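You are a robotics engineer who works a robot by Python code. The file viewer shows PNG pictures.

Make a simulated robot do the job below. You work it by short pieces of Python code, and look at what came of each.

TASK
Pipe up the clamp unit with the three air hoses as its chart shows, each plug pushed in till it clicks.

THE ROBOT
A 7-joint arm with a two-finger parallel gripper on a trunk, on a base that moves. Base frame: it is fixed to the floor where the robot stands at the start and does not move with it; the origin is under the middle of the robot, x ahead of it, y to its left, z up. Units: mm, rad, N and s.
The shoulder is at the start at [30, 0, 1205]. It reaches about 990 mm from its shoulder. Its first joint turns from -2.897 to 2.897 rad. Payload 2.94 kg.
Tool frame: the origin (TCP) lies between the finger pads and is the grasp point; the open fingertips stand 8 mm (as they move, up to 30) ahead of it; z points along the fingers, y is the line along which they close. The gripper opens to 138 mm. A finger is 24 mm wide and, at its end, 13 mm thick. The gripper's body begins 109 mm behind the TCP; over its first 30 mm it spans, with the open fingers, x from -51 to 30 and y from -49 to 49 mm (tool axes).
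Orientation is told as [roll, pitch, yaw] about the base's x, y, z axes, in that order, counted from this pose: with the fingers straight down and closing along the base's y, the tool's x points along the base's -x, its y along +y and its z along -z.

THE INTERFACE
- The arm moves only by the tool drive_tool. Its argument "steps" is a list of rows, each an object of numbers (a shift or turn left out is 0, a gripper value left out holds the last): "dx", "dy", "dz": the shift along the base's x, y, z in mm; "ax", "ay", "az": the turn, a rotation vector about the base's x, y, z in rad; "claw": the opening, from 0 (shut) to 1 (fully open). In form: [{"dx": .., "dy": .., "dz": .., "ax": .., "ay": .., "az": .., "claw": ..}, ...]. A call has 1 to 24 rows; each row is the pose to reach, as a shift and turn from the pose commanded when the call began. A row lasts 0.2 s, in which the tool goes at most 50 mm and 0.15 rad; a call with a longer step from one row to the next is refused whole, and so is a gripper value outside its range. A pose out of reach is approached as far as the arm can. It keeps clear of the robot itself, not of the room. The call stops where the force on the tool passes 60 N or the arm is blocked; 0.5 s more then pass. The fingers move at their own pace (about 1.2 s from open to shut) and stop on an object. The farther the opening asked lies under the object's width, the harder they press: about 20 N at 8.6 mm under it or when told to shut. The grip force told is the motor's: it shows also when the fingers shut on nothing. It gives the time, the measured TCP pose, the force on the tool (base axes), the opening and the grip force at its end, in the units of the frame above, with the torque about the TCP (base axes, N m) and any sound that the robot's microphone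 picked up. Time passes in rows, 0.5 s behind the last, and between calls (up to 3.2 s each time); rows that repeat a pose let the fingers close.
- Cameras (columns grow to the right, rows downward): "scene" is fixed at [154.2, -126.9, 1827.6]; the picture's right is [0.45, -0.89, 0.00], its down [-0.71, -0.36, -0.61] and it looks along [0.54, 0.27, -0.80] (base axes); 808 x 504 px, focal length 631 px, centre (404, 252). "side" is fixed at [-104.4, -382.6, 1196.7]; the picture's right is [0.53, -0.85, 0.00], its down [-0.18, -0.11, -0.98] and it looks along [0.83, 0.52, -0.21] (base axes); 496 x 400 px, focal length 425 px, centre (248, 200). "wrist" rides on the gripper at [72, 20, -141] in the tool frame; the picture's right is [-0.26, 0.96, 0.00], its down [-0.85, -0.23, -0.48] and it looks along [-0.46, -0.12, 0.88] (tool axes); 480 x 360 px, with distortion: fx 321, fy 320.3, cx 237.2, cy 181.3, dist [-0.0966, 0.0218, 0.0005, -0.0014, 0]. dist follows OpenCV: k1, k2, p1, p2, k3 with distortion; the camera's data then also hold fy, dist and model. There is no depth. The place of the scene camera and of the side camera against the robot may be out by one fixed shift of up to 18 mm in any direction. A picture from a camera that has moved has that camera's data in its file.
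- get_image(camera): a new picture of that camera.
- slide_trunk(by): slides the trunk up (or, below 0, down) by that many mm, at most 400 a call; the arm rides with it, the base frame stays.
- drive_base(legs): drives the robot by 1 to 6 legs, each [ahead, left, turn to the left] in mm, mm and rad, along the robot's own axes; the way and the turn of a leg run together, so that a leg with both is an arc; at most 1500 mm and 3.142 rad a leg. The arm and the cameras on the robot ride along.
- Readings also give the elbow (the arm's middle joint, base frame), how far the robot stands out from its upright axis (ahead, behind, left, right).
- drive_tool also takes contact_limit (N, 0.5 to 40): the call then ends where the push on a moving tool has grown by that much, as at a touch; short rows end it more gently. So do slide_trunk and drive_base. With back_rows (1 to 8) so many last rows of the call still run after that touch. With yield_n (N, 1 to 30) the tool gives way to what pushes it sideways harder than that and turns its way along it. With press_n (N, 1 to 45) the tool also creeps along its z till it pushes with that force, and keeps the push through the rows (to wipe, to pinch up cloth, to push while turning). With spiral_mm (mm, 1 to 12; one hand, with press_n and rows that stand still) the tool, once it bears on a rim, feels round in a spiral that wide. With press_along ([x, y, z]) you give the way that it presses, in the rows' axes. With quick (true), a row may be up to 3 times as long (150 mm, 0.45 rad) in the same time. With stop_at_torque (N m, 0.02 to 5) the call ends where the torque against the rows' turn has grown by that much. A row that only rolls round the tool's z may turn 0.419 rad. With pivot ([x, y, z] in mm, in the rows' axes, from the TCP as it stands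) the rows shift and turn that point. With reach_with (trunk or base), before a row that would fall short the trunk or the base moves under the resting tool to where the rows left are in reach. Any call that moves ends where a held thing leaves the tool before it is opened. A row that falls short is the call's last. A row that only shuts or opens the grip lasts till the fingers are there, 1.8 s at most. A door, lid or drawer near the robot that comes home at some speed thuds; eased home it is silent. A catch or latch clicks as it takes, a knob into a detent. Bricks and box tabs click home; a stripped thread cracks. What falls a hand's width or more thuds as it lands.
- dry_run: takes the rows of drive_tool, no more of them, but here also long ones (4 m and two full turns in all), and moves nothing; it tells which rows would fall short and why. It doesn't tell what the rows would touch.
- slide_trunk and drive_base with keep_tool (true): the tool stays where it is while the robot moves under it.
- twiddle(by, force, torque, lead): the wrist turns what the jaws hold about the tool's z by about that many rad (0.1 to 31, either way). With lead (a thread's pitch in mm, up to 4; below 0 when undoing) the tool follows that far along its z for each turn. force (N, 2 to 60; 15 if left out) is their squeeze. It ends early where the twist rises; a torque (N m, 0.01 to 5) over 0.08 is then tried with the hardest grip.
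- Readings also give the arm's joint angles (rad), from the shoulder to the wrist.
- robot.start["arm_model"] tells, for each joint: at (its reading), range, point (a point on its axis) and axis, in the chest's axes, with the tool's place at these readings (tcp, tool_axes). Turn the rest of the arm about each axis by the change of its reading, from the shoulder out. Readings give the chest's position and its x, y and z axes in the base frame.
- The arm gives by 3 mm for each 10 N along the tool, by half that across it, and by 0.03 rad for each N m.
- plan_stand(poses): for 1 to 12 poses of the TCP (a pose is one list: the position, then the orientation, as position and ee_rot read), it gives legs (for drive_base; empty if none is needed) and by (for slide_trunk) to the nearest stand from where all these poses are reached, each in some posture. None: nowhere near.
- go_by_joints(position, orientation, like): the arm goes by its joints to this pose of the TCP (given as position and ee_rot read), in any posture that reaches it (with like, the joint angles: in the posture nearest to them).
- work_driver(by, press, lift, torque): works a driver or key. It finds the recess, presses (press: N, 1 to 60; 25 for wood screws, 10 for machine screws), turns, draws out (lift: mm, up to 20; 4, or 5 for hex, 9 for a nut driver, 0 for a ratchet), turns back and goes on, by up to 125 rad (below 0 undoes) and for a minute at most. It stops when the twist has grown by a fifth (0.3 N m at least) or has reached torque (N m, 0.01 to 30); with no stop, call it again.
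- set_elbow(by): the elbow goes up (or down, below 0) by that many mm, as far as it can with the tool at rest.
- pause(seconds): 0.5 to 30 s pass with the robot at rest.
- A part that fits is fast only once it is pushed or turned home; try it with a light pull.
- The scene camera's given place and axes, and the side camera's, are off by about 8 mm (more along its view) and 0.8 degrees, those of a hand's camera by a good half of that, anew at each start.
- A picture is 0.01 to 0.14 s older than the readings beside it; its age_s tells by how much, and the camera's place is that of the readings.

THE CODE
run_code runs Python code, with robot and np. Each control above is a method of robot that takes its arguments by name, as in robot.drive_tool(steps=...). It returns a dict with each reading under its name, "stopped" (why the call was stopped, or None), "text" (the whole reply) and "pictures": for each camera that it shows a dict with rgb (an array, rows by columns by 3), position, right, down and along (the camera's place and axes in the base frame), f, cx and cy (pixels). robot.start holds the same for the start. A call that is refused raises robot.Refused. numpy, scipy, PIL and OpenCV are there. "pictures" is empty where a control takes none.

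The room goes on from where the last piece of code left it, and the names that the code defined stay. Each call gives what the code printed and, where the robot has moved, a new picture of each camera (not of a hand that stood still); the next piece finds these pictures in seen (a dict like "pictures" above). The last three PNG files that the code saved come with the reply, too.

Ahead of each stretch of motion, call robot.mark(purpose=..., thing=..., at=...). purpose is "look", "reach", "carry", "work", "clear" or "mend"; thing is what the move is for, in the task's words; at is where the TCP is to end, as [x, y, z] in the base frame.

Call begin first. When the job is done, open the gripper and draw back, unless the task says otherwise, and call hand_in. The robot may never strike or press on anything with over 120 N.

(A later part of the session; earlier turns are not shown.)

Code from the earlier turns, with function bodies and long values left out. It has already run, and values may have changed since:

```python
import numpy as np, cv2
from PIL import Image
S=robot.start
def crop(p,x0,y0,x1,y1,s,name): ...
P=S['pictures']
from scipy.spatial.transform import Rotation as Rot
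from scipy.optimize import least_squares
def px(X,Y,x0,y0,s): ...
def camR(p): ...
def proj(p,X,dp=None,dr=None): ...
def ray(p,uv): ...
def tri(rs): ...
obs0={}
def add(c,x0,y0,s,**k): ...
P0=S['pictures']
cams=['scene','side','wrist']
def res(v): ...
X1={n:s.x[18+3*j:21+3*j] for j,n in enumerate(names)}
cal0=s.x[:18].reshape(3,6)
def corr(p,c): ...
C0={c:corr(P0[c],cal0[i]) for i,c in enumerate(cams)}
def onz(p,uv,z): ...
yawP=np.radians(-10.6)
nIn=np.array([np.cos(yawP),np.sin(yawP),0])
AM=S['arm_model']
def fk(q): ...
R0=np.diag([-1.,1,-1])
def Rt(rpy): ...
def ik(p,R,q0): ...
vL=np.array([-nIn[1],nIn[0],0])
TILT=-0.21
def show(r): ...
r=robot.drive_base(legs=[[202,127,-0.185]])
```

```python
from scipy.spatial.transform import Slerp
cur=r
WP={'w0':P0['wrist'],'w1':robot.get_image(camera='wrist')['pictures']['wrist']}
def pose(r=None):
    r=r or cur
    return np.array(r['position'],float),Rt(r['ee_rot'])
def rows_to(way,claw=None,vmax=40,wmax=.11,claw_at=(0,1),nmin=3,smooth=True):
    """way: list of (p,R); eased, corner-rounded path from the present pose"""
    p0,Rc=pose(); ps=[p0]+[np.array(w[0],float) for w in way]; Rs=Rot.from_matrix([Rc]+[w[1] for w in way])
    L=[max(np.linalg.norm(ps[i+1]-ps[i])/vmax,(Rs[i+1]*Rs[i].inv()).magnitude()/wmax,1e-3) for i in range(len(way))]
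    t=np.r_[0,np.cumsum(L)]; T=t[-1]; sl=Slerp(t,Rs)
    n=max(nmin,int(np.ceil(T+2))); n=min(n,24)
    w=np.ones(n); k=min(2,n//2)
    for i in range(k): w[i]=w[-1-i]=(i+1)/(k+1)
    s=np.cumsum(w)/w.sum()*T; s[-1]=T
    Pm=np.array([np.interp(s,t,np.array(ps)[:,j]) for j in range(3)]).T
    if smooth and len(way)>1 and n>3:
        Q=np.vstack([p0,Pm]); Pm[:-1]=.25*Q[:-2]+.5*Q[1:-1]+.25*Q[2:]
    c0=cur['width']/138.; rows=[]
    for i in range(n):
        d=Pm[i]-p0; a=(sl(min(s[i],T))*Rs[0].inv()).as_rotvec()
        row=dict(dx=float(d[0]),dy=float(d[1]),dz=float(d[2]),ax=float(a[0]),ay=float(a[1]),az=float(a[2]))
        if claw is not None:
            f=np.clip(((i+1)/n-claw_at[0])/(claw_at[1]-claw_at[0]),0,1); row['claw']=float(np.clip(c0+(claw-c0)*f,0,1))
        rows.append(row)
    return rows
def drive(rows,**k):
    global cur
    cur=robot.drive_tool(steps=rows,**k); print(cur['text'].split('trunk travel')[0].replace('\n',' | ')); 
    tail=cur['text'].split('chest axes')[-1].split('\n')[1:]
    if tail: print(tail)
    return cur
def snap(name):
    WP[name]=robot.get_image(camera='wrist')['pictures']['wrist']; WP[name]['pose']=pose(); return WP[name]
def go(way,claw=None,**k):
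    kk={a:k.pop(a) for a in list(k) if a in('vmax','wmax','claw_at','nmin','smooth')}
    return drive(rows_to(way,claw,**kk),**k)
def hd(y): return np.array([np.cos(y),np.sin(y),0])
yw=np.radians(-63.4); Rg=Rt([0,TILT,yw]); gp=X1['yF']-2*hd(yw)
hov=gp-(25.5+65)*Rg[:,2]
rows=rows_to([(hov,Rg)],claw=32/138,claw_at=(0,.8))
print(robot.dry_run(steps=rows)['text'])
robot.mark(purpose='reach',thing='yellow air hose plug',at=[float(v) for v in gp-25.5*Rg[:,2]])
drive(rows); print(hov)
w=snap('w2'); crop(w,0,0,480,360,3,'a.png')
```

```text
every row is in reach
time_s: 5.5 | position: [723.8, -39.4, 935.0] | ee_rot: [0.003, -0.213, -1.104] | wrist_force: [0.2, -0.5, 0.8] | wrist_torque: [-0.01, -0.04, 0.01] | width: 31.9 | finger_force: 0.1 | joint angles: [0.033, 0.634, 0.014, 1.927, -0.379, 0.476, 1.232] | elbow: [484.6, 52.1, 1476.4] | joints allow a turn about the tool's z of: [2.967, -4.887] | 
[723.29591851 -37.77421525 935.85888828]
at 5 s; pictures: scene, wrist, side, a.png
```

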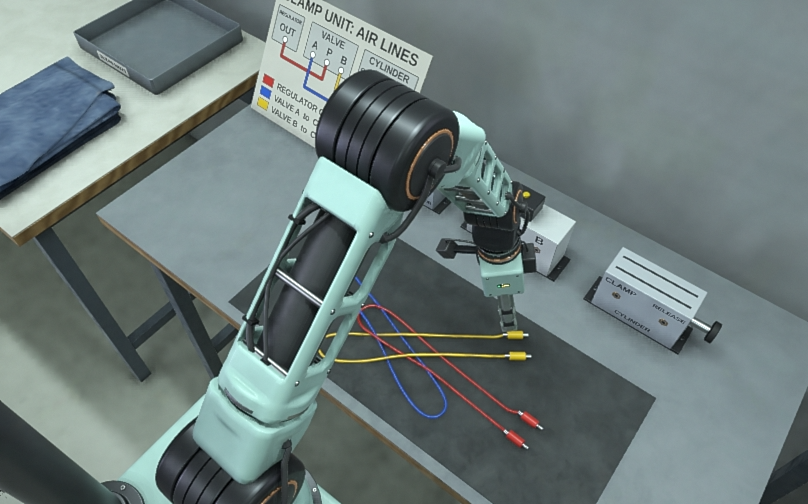

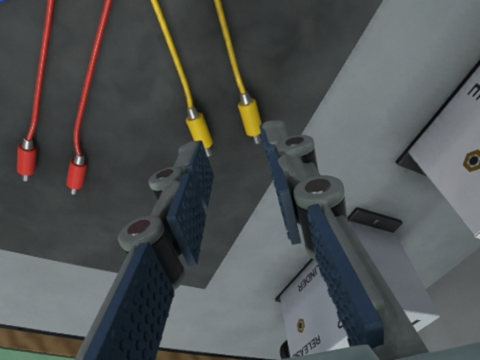

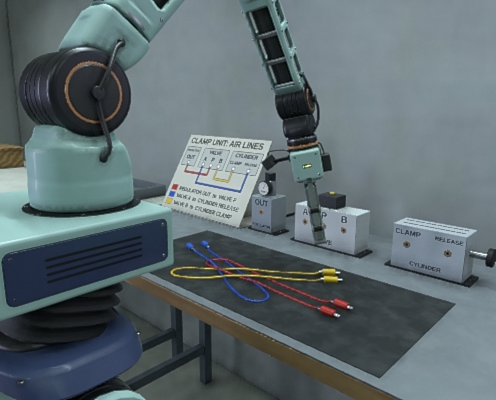

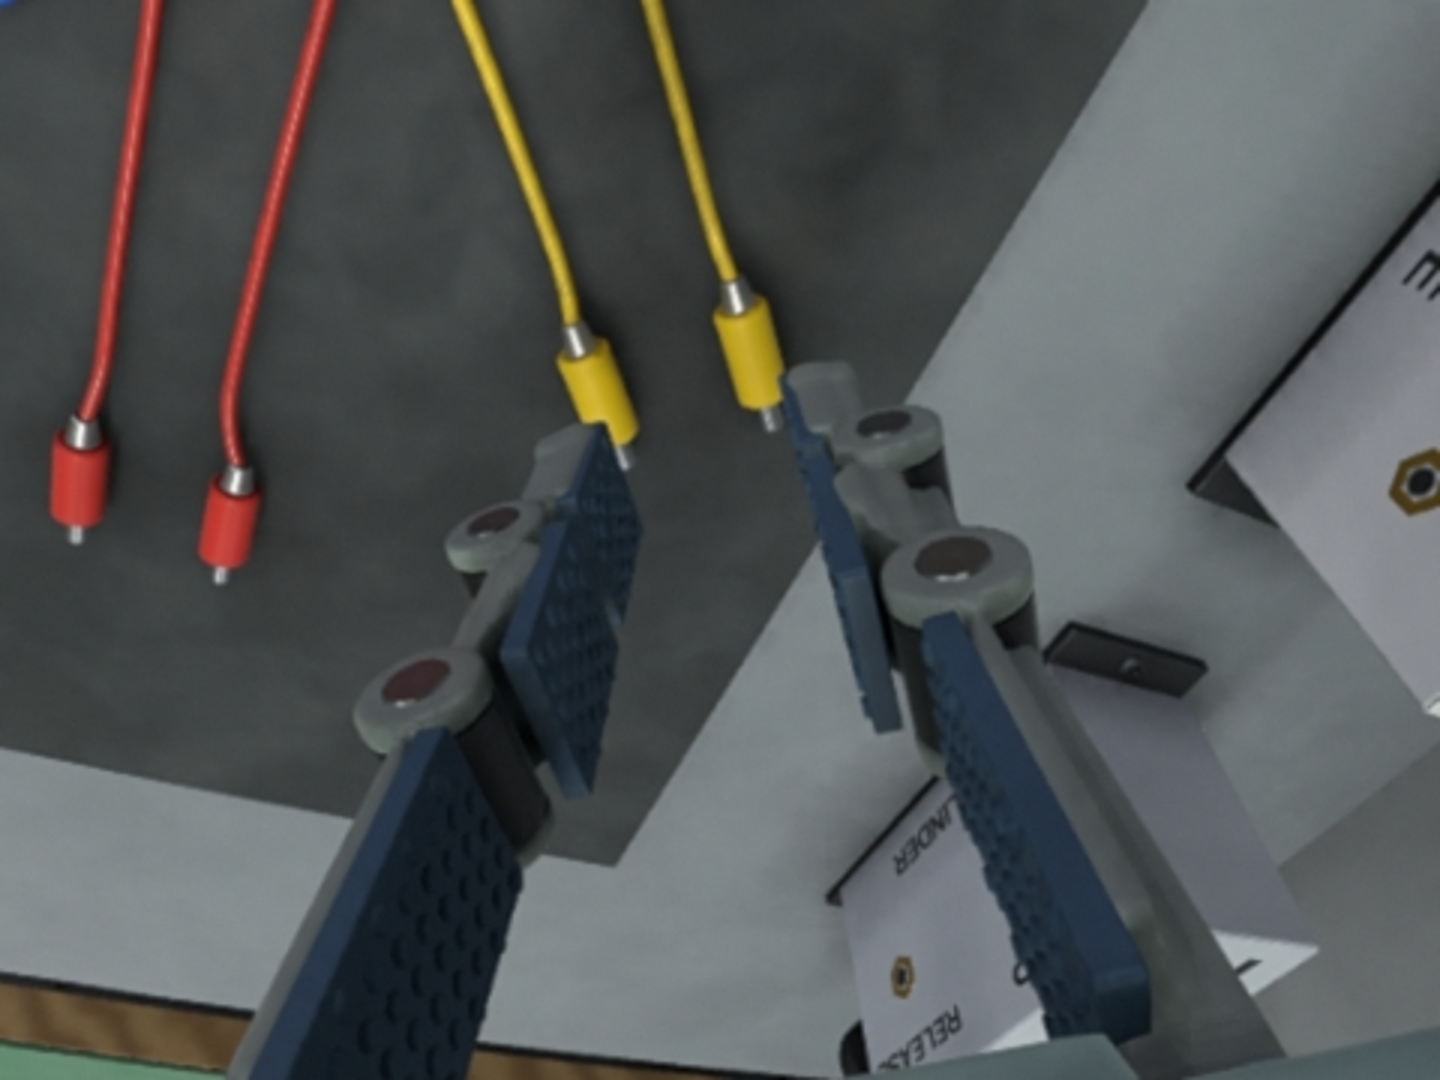

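```python
from PIL import ImageDraw
def gcrop(p,x0,y0,x1,y1,s,name=None,marks=None,gamma=1.0):
    a=p['rgb'][y0:y1,x0:x1]
    if gamma!=1: a=(255*(a/255.)**gamma).astype(np.uint8)
    im=Image.fromarray(a).resize(((x1-x0)*s,(y1-y0)*s),Image.BICUBIC)
    if marks is not None:
        d=ImageDraw.Draw(im)
        for m in marks:
            X,Y=(m[0]-x0+.5)*s-.5,(m[1]-y0+.5)*s-.5; col=m[2] if len(m)>2 else (0,255,0)
            d.ellipse([X-2,Y-2,X+2,Y+2],fill=col)
    if name: im.save(name)
    return im
def avg(cam,n=4):
    ps=[robot.get_image(camera=cam)['pictures'][cam] for i in range(n)]
    p=dict(ps[-1]); p['rgb']=np.mean([q['rgb'].astype(float) for q in ps],0).round().astype(np.uint8); return p
gcrop(w,160,80,320,220,8,'a.png',gamma=.8)
gcrop(WP['w1'],0,100,340,340,4,'b.png')
sd=avg('side',2); gcrop(sd,280,160,360,290,8,'c.png')
print(w['position'],w['pose'][1].T@(w['position']-w['pose'][0]), camR(w)@w['pose'][1])
print(robot.get_image(camera='wrist')['text'])
```

```text
[ 697.1   59.1 1058.6] [  71.59011489   20.90996696 -141.8792752 ] [[-2.63477864e-01  9.64647044e-01 -5.87349597e-04]
 [-8.48920223e-01 -2.32173867e-01 -4.74755979e-01]
 [-4.58158461e-01 -1.24580508e-01  8.80181187e-01]]
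taken
at 5 s; pictures: a.png, b.png, c.png
```

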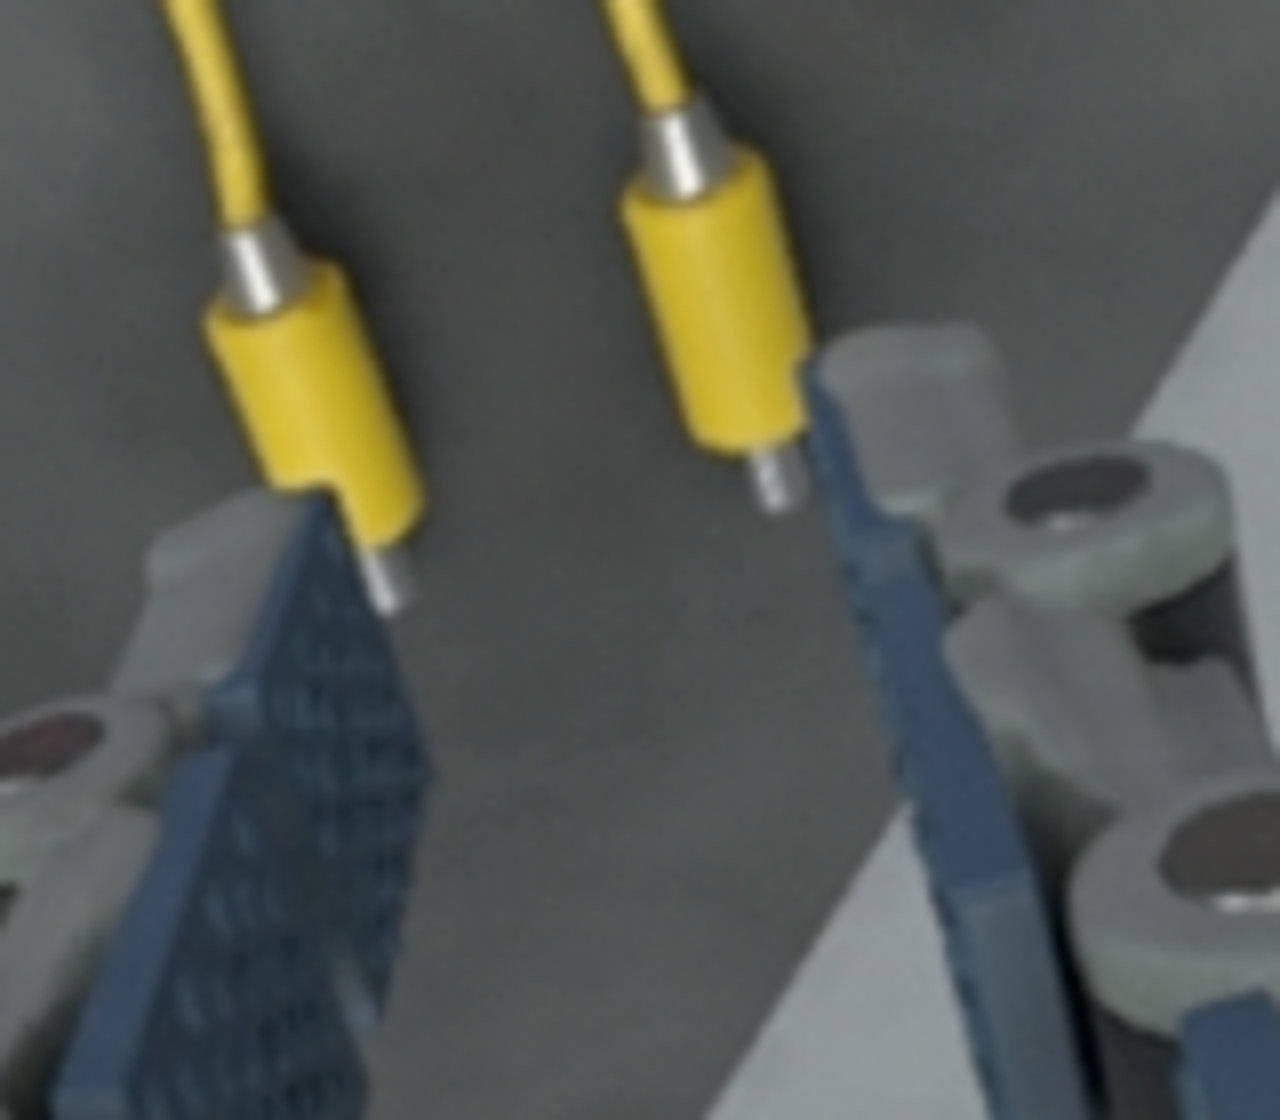

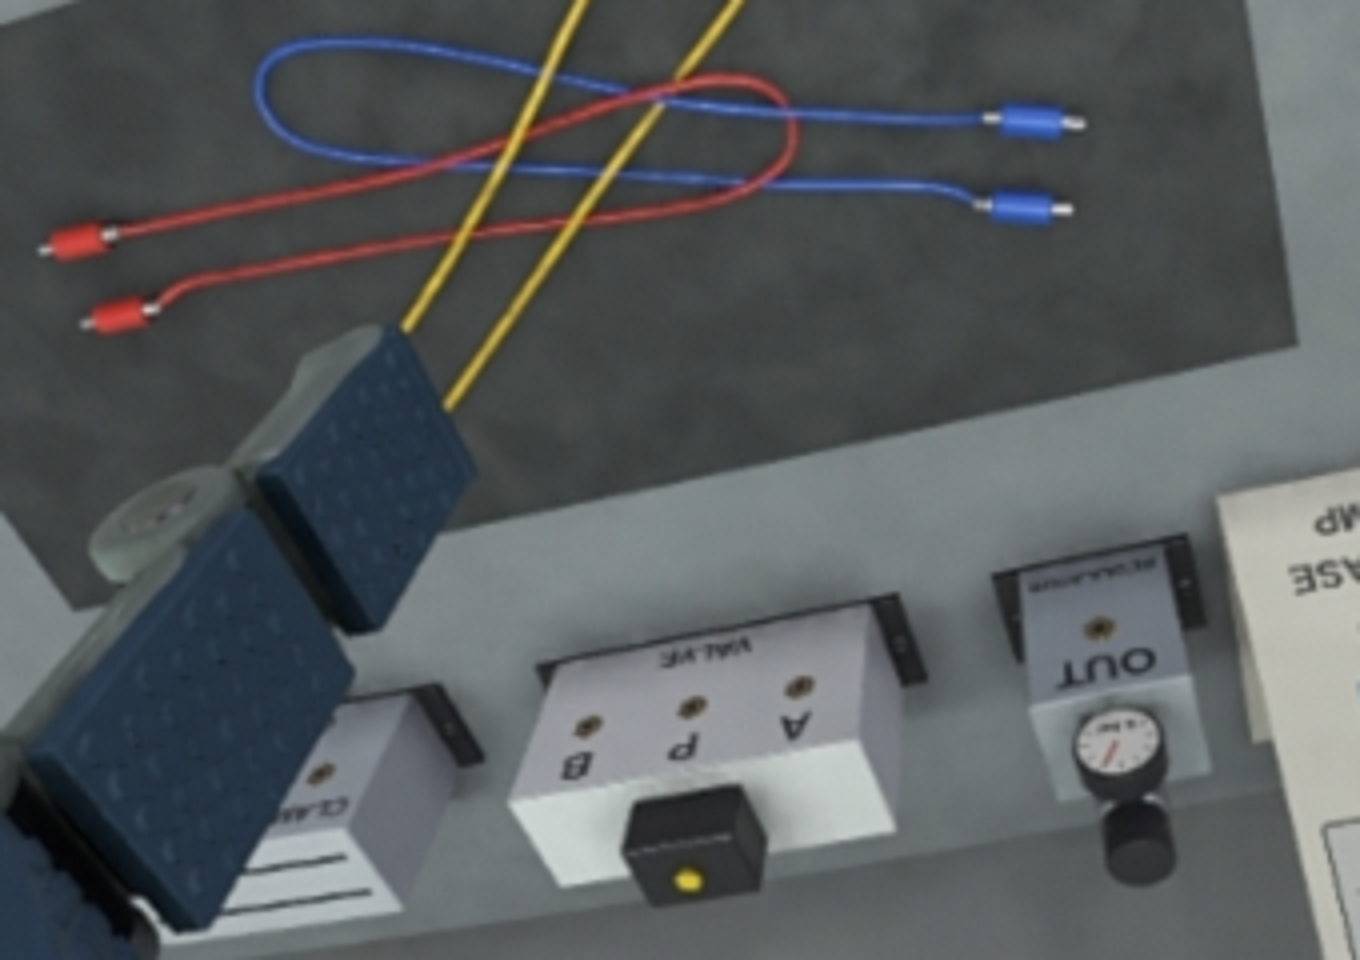

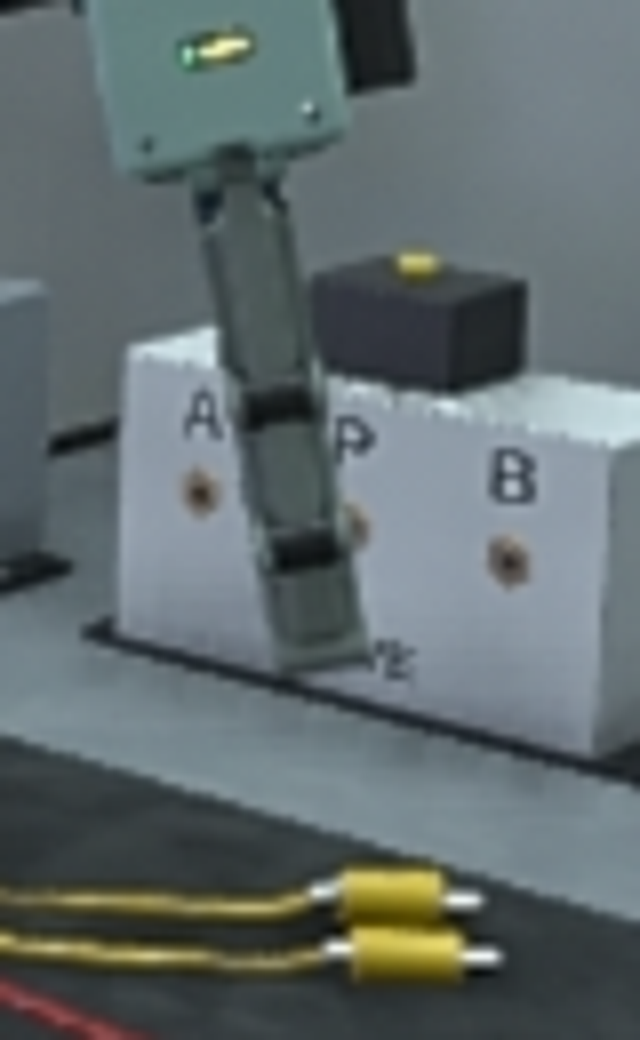

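```python
OBS={}  # name -> {view:(uv,sigma)}
for n,o in obs0.items():
    for c,uv in o.items(): OBS.setdefault(n,{})['w0' if c=='wrist' else c]=(uv,.35)
def addo(c,x0,y0,s,sig=.35,**k):
    for n,(X,Y) in k.items(): OBS.setdefault(n,{})[c]=(px(X,Y,x0,y0,s),sig)
addo('w1',0,100,4,OUT=(1099,628),A=(799,687),P=(692,707),B=(588,727),CL=(320,774),bN=(1032,121),bF=(1022,207),rN=(78,241),rF=(120,315),m1=(1298,345),m2=(77,610),vTR=(508,800),vTL=(858,738),vTRb=(560,887),vBL=(870,603),cTL=(347,828),cTLb=(403,909))
addo('w2',160,80,8,sig=.6,yF=(723,301),yN=(318,411))
addo('w2',0,0,3,sig=.6,rN=(80,478),rF=(229,522),B=(1421,482),RE=(902,976),m2=(617,866),vBR=(1227,457))
addo('scene',0,0,1,sig=.6,m2=(655.5,398.5))
FIX={'scene':P0['scene'],'side':P0['side']}
def wcorr(p,he,dv=None):
    R=camR(p); q=dict(p)
    R2=Rot.from_rotvec(he[3:]).as_matrix()@R; c=np.array(p['position'],float)+R.T@he[:3]
    if dv is not None: R2=Rot.from_rotvec(dv[3:]).as_matrix()@R2; c=c+dv[:3]
    q['right'],q['down'],q['along']=R2; q['position']=c; return q
# hand camera in tool axes
p_,R_=w['pose']; WT=dict(w); WT['position']=R_.T@(w['position']-p_); WT['right'],WT['down'],WT['along']=camR(w)@R_
TOOLOBS=[(px(333,487,160,80,8),(12,-16,'a')),(px(435,775,160,80,8),(-12,-16,'a')),(px(803,368,160,80,8),(12,16,'a'))]
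def BA(verbose=True):
    global CAL,HE,XP,DV,CS,CD,WTc
    ns=[n for n in OBS if len(OBS[n])>1]; ws=sorted({c for n in ns for c in OBS[n] if c not in FIX})
    def views(v):
        V={'scene':corr(FIX['scene'],v[0:6]),'side':corr(FIX['side'],v[6:12])}
        for i,c in enumerate(ws): V[c]=wcorr(WP[c],v[12:18],v[18+6*i:24+6*i])
        return V
    o=18+6*len(ws)
    def res(v,det=False):
        V=views(v); r=list(v[0:3]/10)+list(v[3:6]/.012)+list(v[6:9]/10)+list(v[9:12]/.012)+list(v[12:15]/3)+list(v[15:18]/.006)
        for i,c in enumerate(ws):
            sp=2. if c=='w0' else .6
            r+=list(v[18+6*i:21+6*i]/sp)+list(v[21+6*i:24+6*i]/(.003 if c=='w0' else .0015))
        D={}
        for c in V:
            js=[j for j,n in enumerate(ns) if c in OBS[n]]
            e=proj(V[c],v[o:].reshape(-1,3)[js])-np.array([OBS[ns[j]][c][0] for j in js])
            r+=list((e/np.array([OBS[ns[j]][c][1] for j in js])[:,None]).ravel()); D[c]={ns[j]:e[i].round(1).tolist() for i,j in enumerate(js)}
        return D if det else np.array(r)
    V0={**FIX,**WP}
    x0=np.r_[np.zeros(o),np.concatenate([tri([ray(V0[c],OBS[n][c][0]) for c in OBS[n]])[0] for n in ns])]
    s=least_squares(res,x0,x_scale='jac',loss='soft_l1',f_scale=2)
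    cov=np.linalg.inv(s.jac.T@s.jac); sg=np.sqrt(np.diag(cov))
    CAL=s.x[:12].reshape(2,6); HE=s.x[12:18]; XP={n:s.x[o+3*j:o+3+3*j] for j,n in enumerate(ns)}; DV={c:s.x[18+6*i:24+6*i] for i,c in enumerate(ws)}
    CS=corr(FIX['scene'],CAL[0]); CD=corr(FIX['side'],CAL[1]); WTc=wcorr(WT,HE)
    print('HE',HE.round(4),sg[12:18].round(4),'cost',round(s.cost,1))
    if verbose:
        for c,d in res(s.x,True).items(): print(c,{n:e for n,e in d.items() if max(map(abs,e))>.7},DV.get(c,np.zeros(1)).round(4))
        for j,n in enumerate(ns):
            if n[0] not in 'vc': print(n,XP[n].round(1),sg[o+3*j:o+3+3*j].round(1))
BA()
for uv,(x,y,_) in TOOLOBS:
    o,d=ray(WTc,uv); print(o+d*(x-o[0])/d[0])
TI=lambda q:q
p_,R_=w['pose']
for uv in [px(283,670,280,160,8),px(370,655,280,160,8)]:
    o,d=ray(CD,uv); o=R_.T@(o-p_); d=R_.T@d; print('side tip',o+d*(-25-o[1])/d[1])
```

```text
HE [ 3.4552e+00  4.3203e+00  3.8068e+00 -2.7000e-03  3.0000e-04  2.6000e-03] [2.7217e+00 2.7591e+00 3.2687e+00 3.1000e-03 3.4000e-03 4.1000e-03] cost 32.7
scene {} [0.]
side {} [0.]
w0 {} [ 6.588e-01 -2.000e-03 -7.052e-01  2.800e-03  6.000e-04 -7.000e-04]
w1 {} [ 0.0391  0.1933 -0.1828 -0.0002 -0.0007 -0.0004]
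w2 {'m2': [-0.2, -1.4]} [-0.0686 -0.1497  0.2271 -0.0007  0.0006  0.0007]
OUT [960.5 240.4 887.4] [3.6 3.3 4.5]
m1 [886.5 386.7 823. ] [3.7 3.4 5. ]
A [930.1  82.4 888. ] [3.2 3.1 4.2]
P [919.   23.4 888. ] [3.2 3.  4.2]
B [907.8 -35.9 888.2] [3.1 3.  4.1]
CL [ 876.3 -198.3  888.5] [3.1 3.  4. ]
RE [ 859.7 -286.7  888.8] [3.1 3.  4. ]
bN [715.5 313.4 834.2] [3.  2.7 4.5]
bF [752.4 291.9 834.6] [3.  2.8 4.5]
yN [712.  -81.7 833.4] [2.5 2.4 4. ]
yF [749.9 -62.2 833.3] [2.6 2.5 4.1]
rF [ 610.  -142.1  834. ] [2.2 2.3 3.9]
rN [ 568.8 -132.4  834. ] [2.  2.2 3.9]
m2 [ 751.3 -321.8  823.8] [2.8 3.1 4.2]
[ 12.         -11.34781851  17.41555771]
[-12.         -11.99792117  21.39374714]
[12.         20.25008822 17.08089182]
side tip [  8.37131397 -25.          23.00780091]
side tip [-14.82823367 -25.          22.86582981]
at 5 s; pictures: none, as the robot has not moved
```

```python
print(r.get('pictures',{}).keys()); import os; print(os.listdir('.'))
sc=avg('scene',2)
ims=[gcrop(P0['scene'],100,230,150,280,8),gcrop(sc,480,262,530,312,8),gcrop(sd,285,140,335,190,8)]
M=Image.new('RGB',(1200,400)); [M.paste(i,(400*k,0)) for k,i in enumerate(ims)]; M.save('a.png')
ims=[gcrop(WP['w1'],60,160,140,270,6,gamma=.7),gcrop(WP['w1'],360,90,440,200,6,gamma=.7)]
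M=Image.new('RGB',(960,660)); [M.paste(i,(480*k,0)) for k,i in enumerate(ims)]; M.save('b.png')
gcrop(sc,480,290,540,350,12,'c.png')
```

```text
dict_keys([])
['now.json', '.link', '.new', 'a.png', '.mark', 'c.png', '.shown', 'printed.txt', 'pics', 'b.png']
at 5 s; pictures: a.png, b.png, c.png
```

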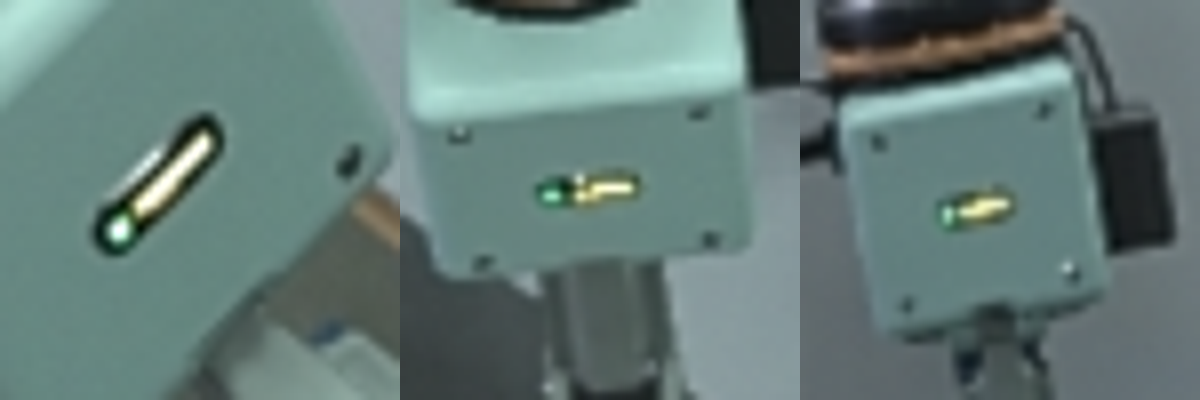

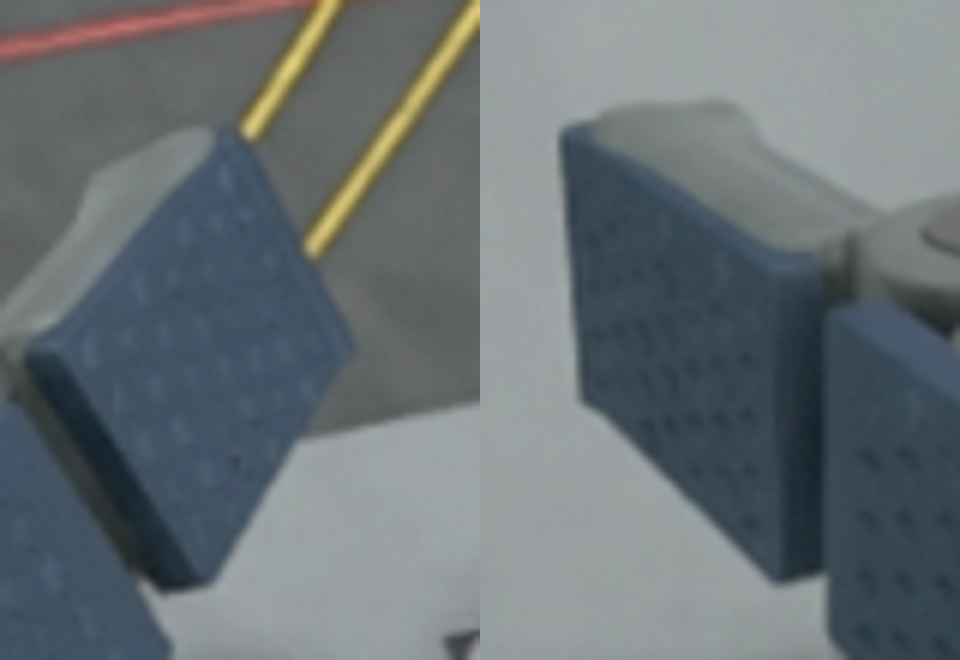

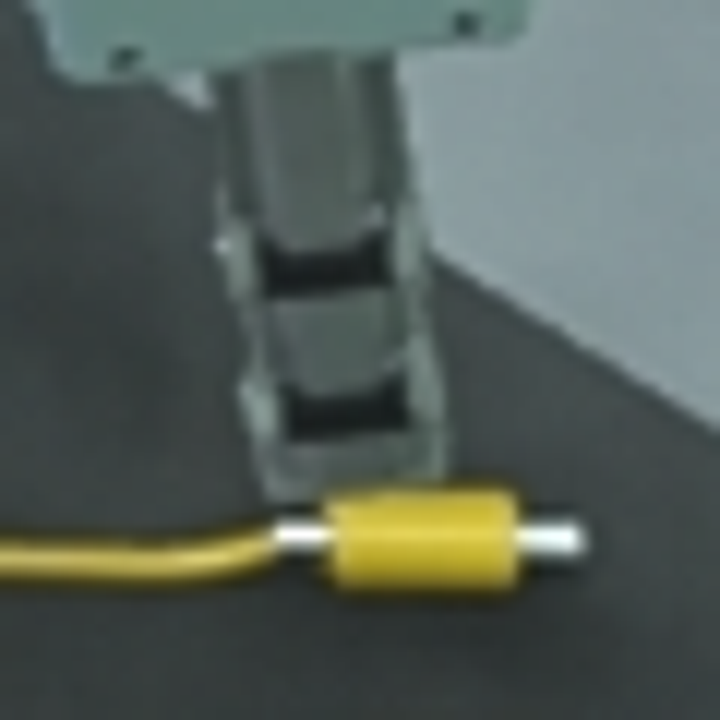

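```python
pose0=(np.array(S['position']),Rt(S['ee_rot'])); pose2=w['pose']
# tool-fixed features: name, pose, camera, uv
TO=[('led',pose0,'scene',px(119,231,100,230,8)),('led',pose2,'scene',px(151,194,480,262,8)),('led',pose2,'side',px(150,214,285,140,8)),
('s1',pose0,'scene',px(349,162,100,230,8)),('s1',pose2,'scene',px(311,239,480,262,8)),('s1',pose2,'side',px(269,269,285,140,8)),
('s2',pose2,'scene',px(84,263,480,262,8)),('s2',pose2,'side',px(107,304,285,140,8)),
('s3',pose2,'scene',px(59,134,480,262,8)),('s3',pose2,'side',px(80,142,285,140,8)),
('s4',pose2,'scene',px(299,112,480,262,8)),('s4',pose2,'side',px(246,108,285,140,8))]
FO=[(px(333,487,160,80,8),1,-16,0),(px(435,775,160,80,8),-1,-16,0),(px(803,368,160,80,8),1,16,0),
    (px(238,125,60,160,6),1,-69,1),(px(357,350,60,160,6),-1,-69,1),(px(80,130,360,90,6),1,69,1),(px(101,400,360,90,6),-1,69,1)]
def toolpts(t):
    return dict(led=t[0:3],s1=[-t[3],t[4],t[5]],s2=[t[3],t[4],t[5]],s3=[t[3],t[4],t[6]],s4=[-t[3],t[4],t[6]])
EXTRA=[]
def BA(verbose=True):
    global CAL,HE,XP,DV,CS,CD,WTc,TP
    ns=[n for n in OBS if len(OBS[n])>1]; ws=sorted({c for n in ns for c in OBS[n] if c not in FIX})
    def views(v):
        V={'scene':corr(FIX['scene'],v[0:6]),'side':corr(FIX['side'],v[6:12])}
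        for i,c in enumerate(ws): V[c]=wcorr(WP[c],v[12:18],v[18+6*i:24+6*i])
        return V
    o0=18+6*len(ws); o=o0+11
    def res(v,det=False):
        V=views(v); r=list(v[0:3]/10)+list(v[3:6]/.012)+list(v[6:9]/10)+list(v[9:12]/.012)+list(v[12:15]/3)+list(v[15:18]/.006)
        for i,c in enumerate(ws):
            sp=1.5 if c=='w0' else .6
            r+=list(v[18+6*i:21+6*i]/sp)+list(v[21+6*i:24+6*i]/(.002 if c=='w0' else .0015))
        D={}; t=v[o0:o]; tp=toolpts(t); D['tool']={}
        for k,(n,(p,R),c,uv) in enumerate(TO):
            e=proj(V[c],p+R@np.array(tp[n]))-uv; r+=list(e/.6); D['tool'][f'{n}{c}{k}']=e.round(1).tolist()
        Wc=wcorr(WT,v[12:18])
        for k,(uv,sx,y,op) in enumerate(FO):
            e=proj(Wc,np.array([sx*t[7],y+np.sign(y)*t[10],t[8+op]]))-uv; r+=list(e/.8); D['tool'][f'f{k}']=e.round(1).tolist()
        r+=[(t[7]-12)/1,(t[9]-8)/1.5,t[10]/.7]
        for c in V:
            js=[j for j,n in enumerate(ns) if c in OBS[n]]
            e=proj(V[c],v[o:].reshape(-1,3)[js])-np.array([OBS[ns[j]][c][0] for j in js])
            r+=list((e/np.array([OBS[ns[j]][c][1] for j in js])[:,None]).ravel()); D[c]={ns[j]:e[i].round(1).tolist() for i,j in enumerate(js)}
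        return D if det else np.array(r)
    V0={**FIX,**WP}
    x0=np.r_[np.zeros(o0),[8,-45,-140,22,-45,-118,-165,12,22,8,0],np.concatenate([tri([ray(V0[c],OBS[n][c][0]) for c in OBS[n]])[0] for n in ns])]
    s=least_squares(res,x0,x_scale='jac',loss='soft_l1',f_scale=2)
    cov=np.linalg.inv(s.jac.T@s.jac); sg=np.sqrt(np.diag(cov))
    CAL=s.x[:12].reshape(2,6); HE=s.x[12:18]; XP={n:s.x[o+3*j:o+3+3*j] for j,n in enumerate(ns)}; DV={c:s.x[18+6*i:24+6*i] for i,c in enumerate(ws)}; TP=s.x[o0:o]
    CS=corr(FIX['scene'],CAL[0]); CD=corr(FIX['side'],CAL[1]); WTc=wcorr(WT,HE)
    print('HE',HE.round(4),sg[12:18].round(4),'cost',round(s.cost,1)); print('TP',TP.round(1))
    if verbose:
        print(CAL.round(3))
        for c,d in res(s.x,True).items(): print(c,{n:e for n,e in d.items() if max(map(abs,e))>.7},DV.get(c,np.zeros(1)).round(4))
        for j,n in enumerate(ns):
            if n[0] not in 'vc': print(n,XP[n].round(1),sg[o+3*j:o+3+3*j].round(1))
np.set_printoptions(suppress=True,linewidth=160)
BA()
```

```text
HE [-0.7337  1.7727  7.2275 -0.0048 -0.0007  0.0012] [0.4712 0.8276 1.5058 0.0024 0.0023 0.0022] cost 40.8
TP [   6.5  -48.3 -142.8   20.9  -48.2 -122.8 -164.4   11.8   28.8    7.6    0.5]
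[[-7.578 -2.354  3.457 -0.014  0.002  0.008]
 [-5.289 -0.769 -7.181 -0.009  0.002  0.003]]
tool {} [0.]
scene {} [0.]
side {} [0.]
w0 {} [ 0.7414  0.8263 -0.2003  0.0021 -0.0002  0.0001]
w1 {} [-0.0493  0.5093 -0.3059 -0.0007 -0.0015 -0.0005]
w2 {'m2': [-0.1, -1.4]} [-0.5061  0.0244  0.2184 -0.0009  0.0014  0.0008]
OUT [956.4 238.9 882.9] [1.8 1.1 2.7]
m1 [883.2 385.1 818.3] [2.1 1.2 3.1]
A [925.6  81.5 883.6] [1.5 1.  2.4]
P [914.4  22.7 883.6] [1.4 1.  2.3]
B [903.2 -36.3 883.8] [1.3 1.  2.1]
CL [ 871.6 -198.1  883.9] [1.3 1.  2.1]
RE [ 854.9 -286.2  884.2] [1.3 1.  2.1]
bN [712.  312.  830.3] [1.4 0.9 2.6]
bF [748.8 290.5 830.6] [1.4 1.  2.6]
yN [707.7 -81.4 829.5] [0.9 0.9 2. ]
yF [745.5 -62.2 829.4] [0.9 0.9 2.1]
rF [ 606.1 -141.3  830.1] [0.9 0.9 1.9]
rN [ 565.1 -131.5  830.1] [0.9 0.9 1.9]
m2 [ 746.8 -321.2  818.9] [1.3 1.5 2.4]
at 5 s; pictures: none, as the robot has not moved
```

```python
Wc=wcorr(WP['w2'],HE,DV['w2'])
pts=[(622,200),(762,150),(692,445),(818,410),(668,108),(783,503)]
Q=np.array([onz(Wc,px(*q,160,80,8),829.4) for q in pts]); print(Q.round(1))
a=(Q[0]+Q[1])/2;b=(Q[2]+Q[3])/2; print(np.linalg.norm(Q[0]-Q[1]),np.linalg.norm(Q[2]-Q[3]),np.linalg.norm(a-b),np.degrees(np.arctan2(*(b-a)[[1,0]])),np.linalg.norm(Q[5]-b),np.degrees(np.arctan2(*(Q[5]-Q[4])[[1,0]])),(a+b)/2)
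ZM=820.7
def grasp_pose(c,yw,back=3.0,clear=1.3):
    R=Rt([0,TILT,yw]); tip=29.3
    z=ZM+clear+tip*np.cos(TILT)+12*abs(np.sin(TILT))
    g=np.array([c[0],c[1],ZM+8.5])-back*hd(yw); L=(z-g[2])/np.cos(TILT)
    return g-L*R[:,2],R
gt,Rg=grasp_pose(XP['yF'],yw); print(gt)
robot.mark(purpose='reach',thing='yellow air hose plug',at=[float(v) for v in gt])
go([(gt-18*Rg[:,2],Rg)],vmax=25); print(gt-18*Rg[:,2])
w=snap('w3'); gcrop(w,0,0,480,360,3,'a.png')
```

```text
[[733.  -52.7 829.4]
 [745.  -45.2 829.4]
 [745.7 -78.3 829.4]
 [757.5 -72.  829.4]
 [735.3 -42.7 829.4]
 [756.7 -83.6 829.4]]
14.157088041334966 13.335443754288267 29.072908530582687 -64.32484737943201 9.816775520506438 -62.373624872962914 [745.30549424 -62.09512879 829.4       ]
[741.83583071 -54.93403676 853.1578246 ]
time_s: 6.8 | position: [739.3, -50.3, 871.4] | ee_rot: [0.0, -0.209, -1.114] | wrist_force: [0.1, -0.4, 0.6] | wrist_torque: [0.03, -0.01, -0.01] | width: 31.9 | finger_force: 0.0 | joint angles: [0.033, 0.81, -0.003, 1.834, -0.424, 0.4, 1.281] | elbow: [524.6, 42.3, 1428.1] | joints allow a turn about the tool's z of: [2.967, -4.887] | 
[740.15571405 -51.57892131 870.76238106]
at 7 s; pictures: scene, wrist, side, a.png
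```

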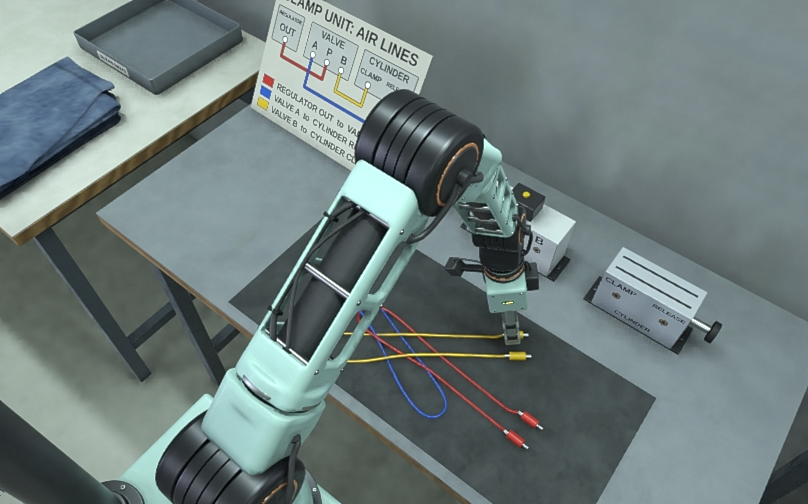

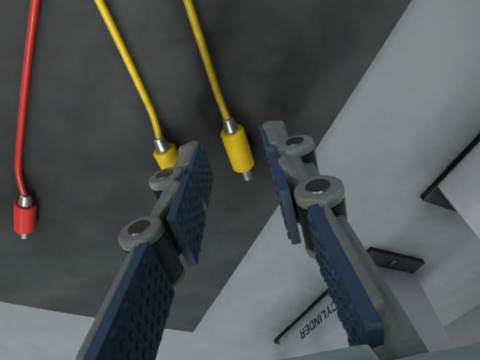

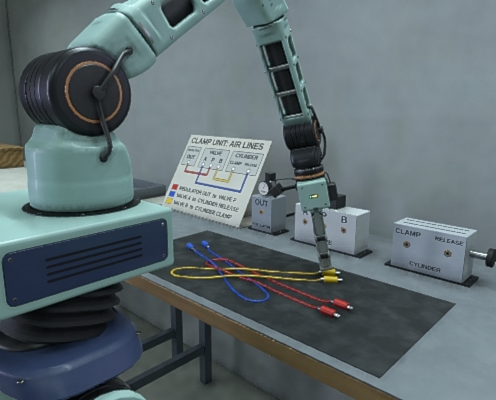

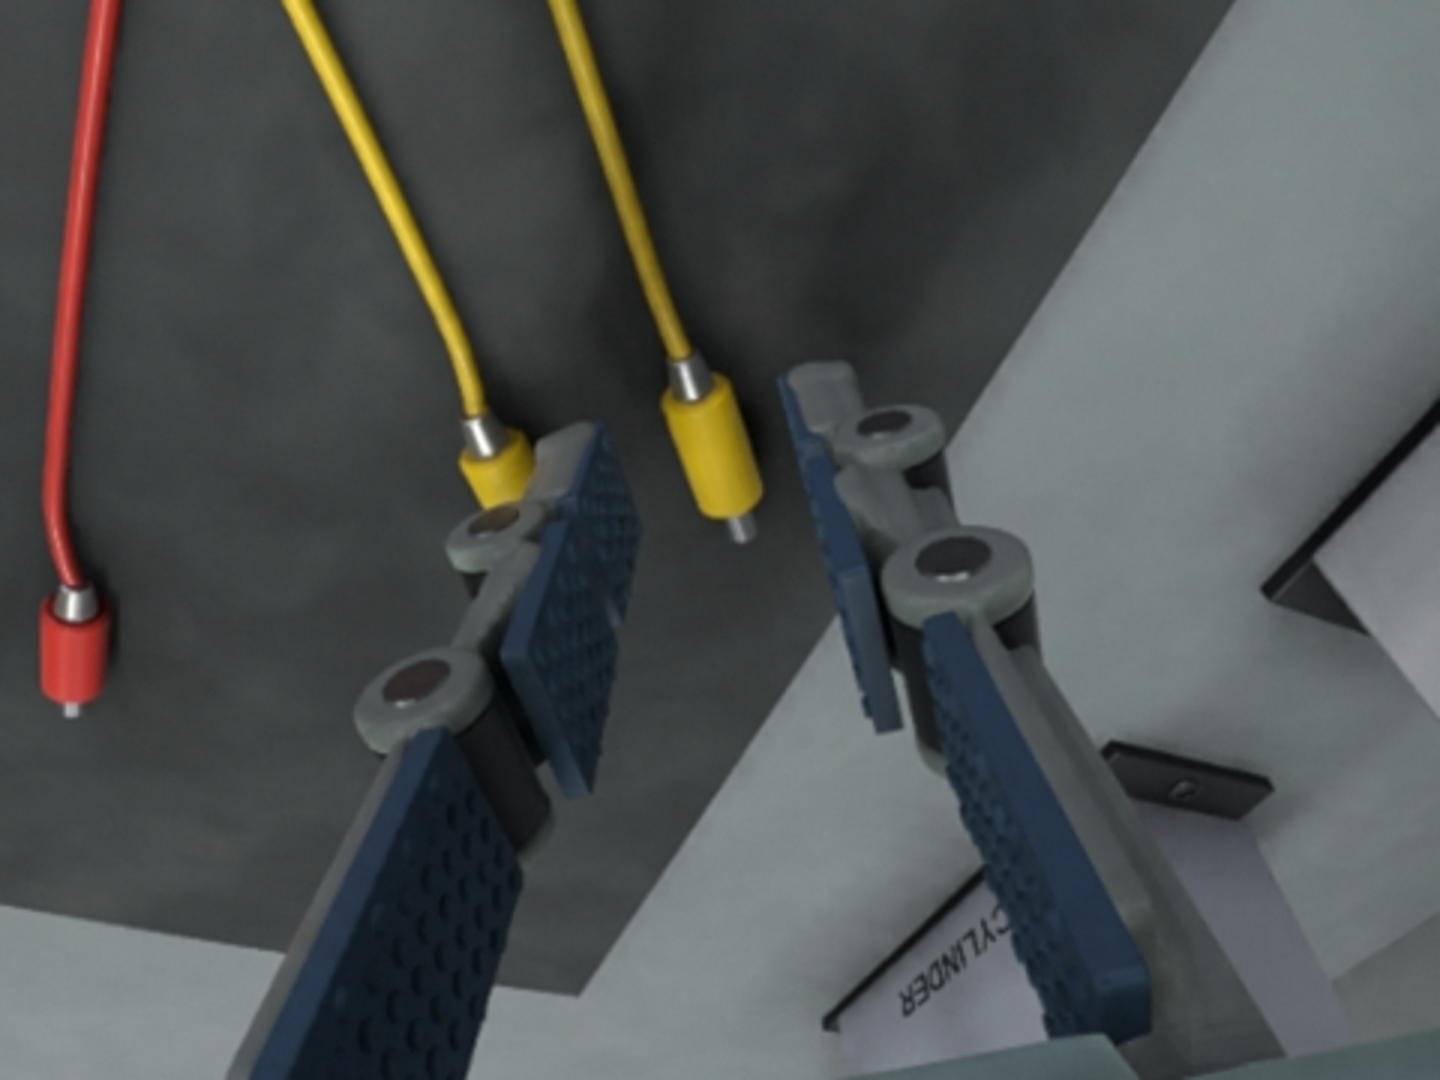

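```python
from scipy.optimize import minimize
from scipy.ndimage import map_coordinates, gaussian_filter
def cyl_pts(c,ax,r,l0,l1,n=48):
    e1=np.cross(ax,[0,0,1.]) if abs(ax[2])<.9 else np.cross(ax,[1.,0,0]); e1/=np.linalg.norm(e1); e2=np.cross(ax,e1); t=np.linspace(0,2*np.pi,n,endpoint=False)
    ring=r*(np.outer(np.cos(t),e1)+np.outer(np.sin(t),e2)); return c+l0*ax+ring,c+l1*ax+ring
def overlay(p,cam,box,s,curves,name=None,gamma=.8,pts=()):
    x0,y0,x1,y1=box; im=gcrop(p,x0,y0,x1,y1,s,gamma=gamma); d=ImageDraw.Draw(im)
    for cv_,col in curves:
        uv=proj(cam,cv_); xy=(uv-[x0,y0]+.5)*s-.5; d.line([tuple(q) for q in xy]+[tuple(xy[0])],fill=col,width=1)
    for X,col in pts:
        x,y=(proj(cam,np.array(X,float))-[x0,y0]+.5)*s-.5; d.line([x-5,y,x+5,y],fill=col); d.line([x,y-5,x,y+5],fill=col)
    if name: im.save(name)
    return im
def plug_curves(c,ax,r=7.5,L=29,tip=11,rt=3):
    a,b=cyl_pts(c,ax,r,-L/2,L/2); t0,t1=cyl_pts(c,ax,rt,L/2,L/2+tip)
    return [(a,(0,255,255)),(b,(0,255,255)),(t1,(255,0,255))]
addo('w3',0,0,3,sig=.5,yF=(712,446),rF=(74,648),m2=(580,996),vBR=(1314,556))
BA()
Wc=wcorr(WP['w3'],HE,DV['w3'])
overlay(w,Wc,(200,105,280,195),12,plug_curves(XP['yF'],hd(yw)),'a.png')
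```

```text
HE [-0.5325  2.0249  7.463  -0.0065  0.0003  0.0019] [0.451  0.8155 1.4993 0.0023 0.0022 0.0022] cost 44.9
TP [   6.5  -48.7 -142.2   20.9  -48.5 -122.2 -163.9   11.8   28.9    7.7    0.4]
[[-6.997 -3.299  3.296 -0.014  0.003  0.009]
 [-5.073 -1.627 -7.141 -0.009  0.003  0.004]]
tool {} [0.]
scene {'m2': [-0.0, -1.0]} [0.]
side {} [0.]
w0 {} [ 0.7426  0.8821 -0.0964  0.0024 -0.0005 -0.0001]
w1 {'m2': [-0.8, 0.5]} [-0.0372  0.5796 -0.3413 -0.0006 -0.0015 -0.0004]
w2 {} [-0.7537  0.0949  0.0634 -0.0005  0.0019  0.001 ]
w3 {} [ 0.2057 -0.2129  0.1897 -0.0006 -0.0001 -0.0001]
OUT [955.7 239.  882.1] [1.7 1.  2.6]
m1 [882.3 385.1 817.7] [2.  1.1 3. ]
A [925.   81.5 882.8] [1.3 1.  2.2]
P [913.9  22.7 882.9] [1.3 1.  2.2]
B [902.7 -36.3 883.1] [1.2 0.9 2. ]
CL [ 871.2 -198.1  883.3] [1.2 1.  1.9]
RE [ 854.5 -286.2  883.5] [1.1 1.  1.9]
bN [711.3 311.9 829.8] [1.3 0.9 2.5]
bF [748.1 290.4 830. ] [1.3 0.9 2.5]
yN [707.2 -81.6 828.9] [0.7 0.9 1.9]
yF [744.9 -62.2 828.7] [0.7 0.9 1.9]
rF [ 605.7 -141.6  829.5] [0.7 0.9 1.8]
rN [ 564.6 -131.8  829.8] [0.7 0.9 1.8]
m2 [ 745.8 -320.4  820.5] [1.  1.5 2.1]
at 7 s; pictures: a.png
```

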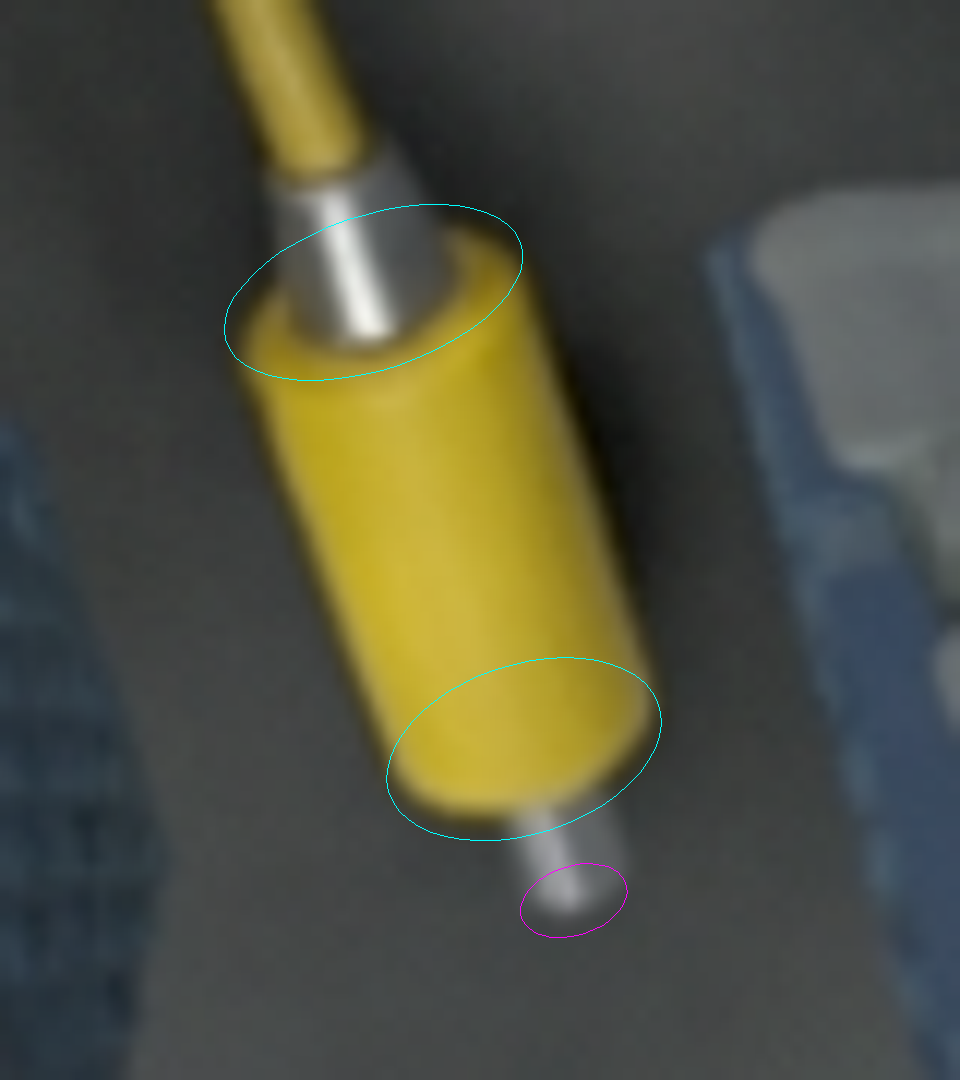

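```python
ZM=821.8
def grasp_pose(c,yw,back=2.5,clear=0.5):
    R=Rt([0,TILT,yw]); tip=29.8
    z=ZM+clear+tip*np.cos(TILT)+12*abs(np.sin(TILT))
    g=np.array([c[0],c[1],ZM+7])-back*hd(yw); L=(z-g[2])/np.cos(TILT)
    return g-L*R[:,2],R
gt,Rg=grasp_pose(XP['yF'],yw); print(gt)
go([(gt,Rg)],vmax=8,contact_limit=4)
w=snap('w4')
if not cur['stopped']:
    drive([dict(claw=0.)])
    w=snap('w5')
gcrop(w,0,0,480,360,3,'a.png'); gcrop(avg('side',2),295,235,365,295,12,'b.png')
```

```text
[741.37299044 -55.12326886 853.94684006]
time_s: 8.2 | position: [742.4, -55.7, 855.1] | ee_rot: [-0.001, -0.208, -1.103] | wrist_force: [0.2, 0.6, 0.1] | wrist_torque: [-0.01, -0.02, 0.02] | width: 31.9 | finger_force: 0.2 | joint angles: [0.037, 0.852, -0.01, 1.815, -0.429, 0.374, 1.272] | elbow: [530.5, 38.5, 1418.7] | joints allow a turn about the tool's z of: [2.967, -4.887] | 
time_s: 8.9 | position: [741.3, -55.1, 856.2] | ee_rot: [0.001, -0.208, -1.105] | wrist_force: [-0.1, 0.6, 0.8] | mean force: [0.05, 0.37, 0.53] | wrist_torque: [0.0, -0.04, -0.02] | width: 13.7 | finger_force: 20.0 | joint angles: [0.038, 0.85, -0.01, 1.815, -0.428, 0.375, 1.271] | elbow: [530.5, 38.5, 1418.7] | joints allow a turn about the tool's z of: [2.967, -4.887] |
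at 9 s; pictures: scene, wrist, side, a.png, b.png
```

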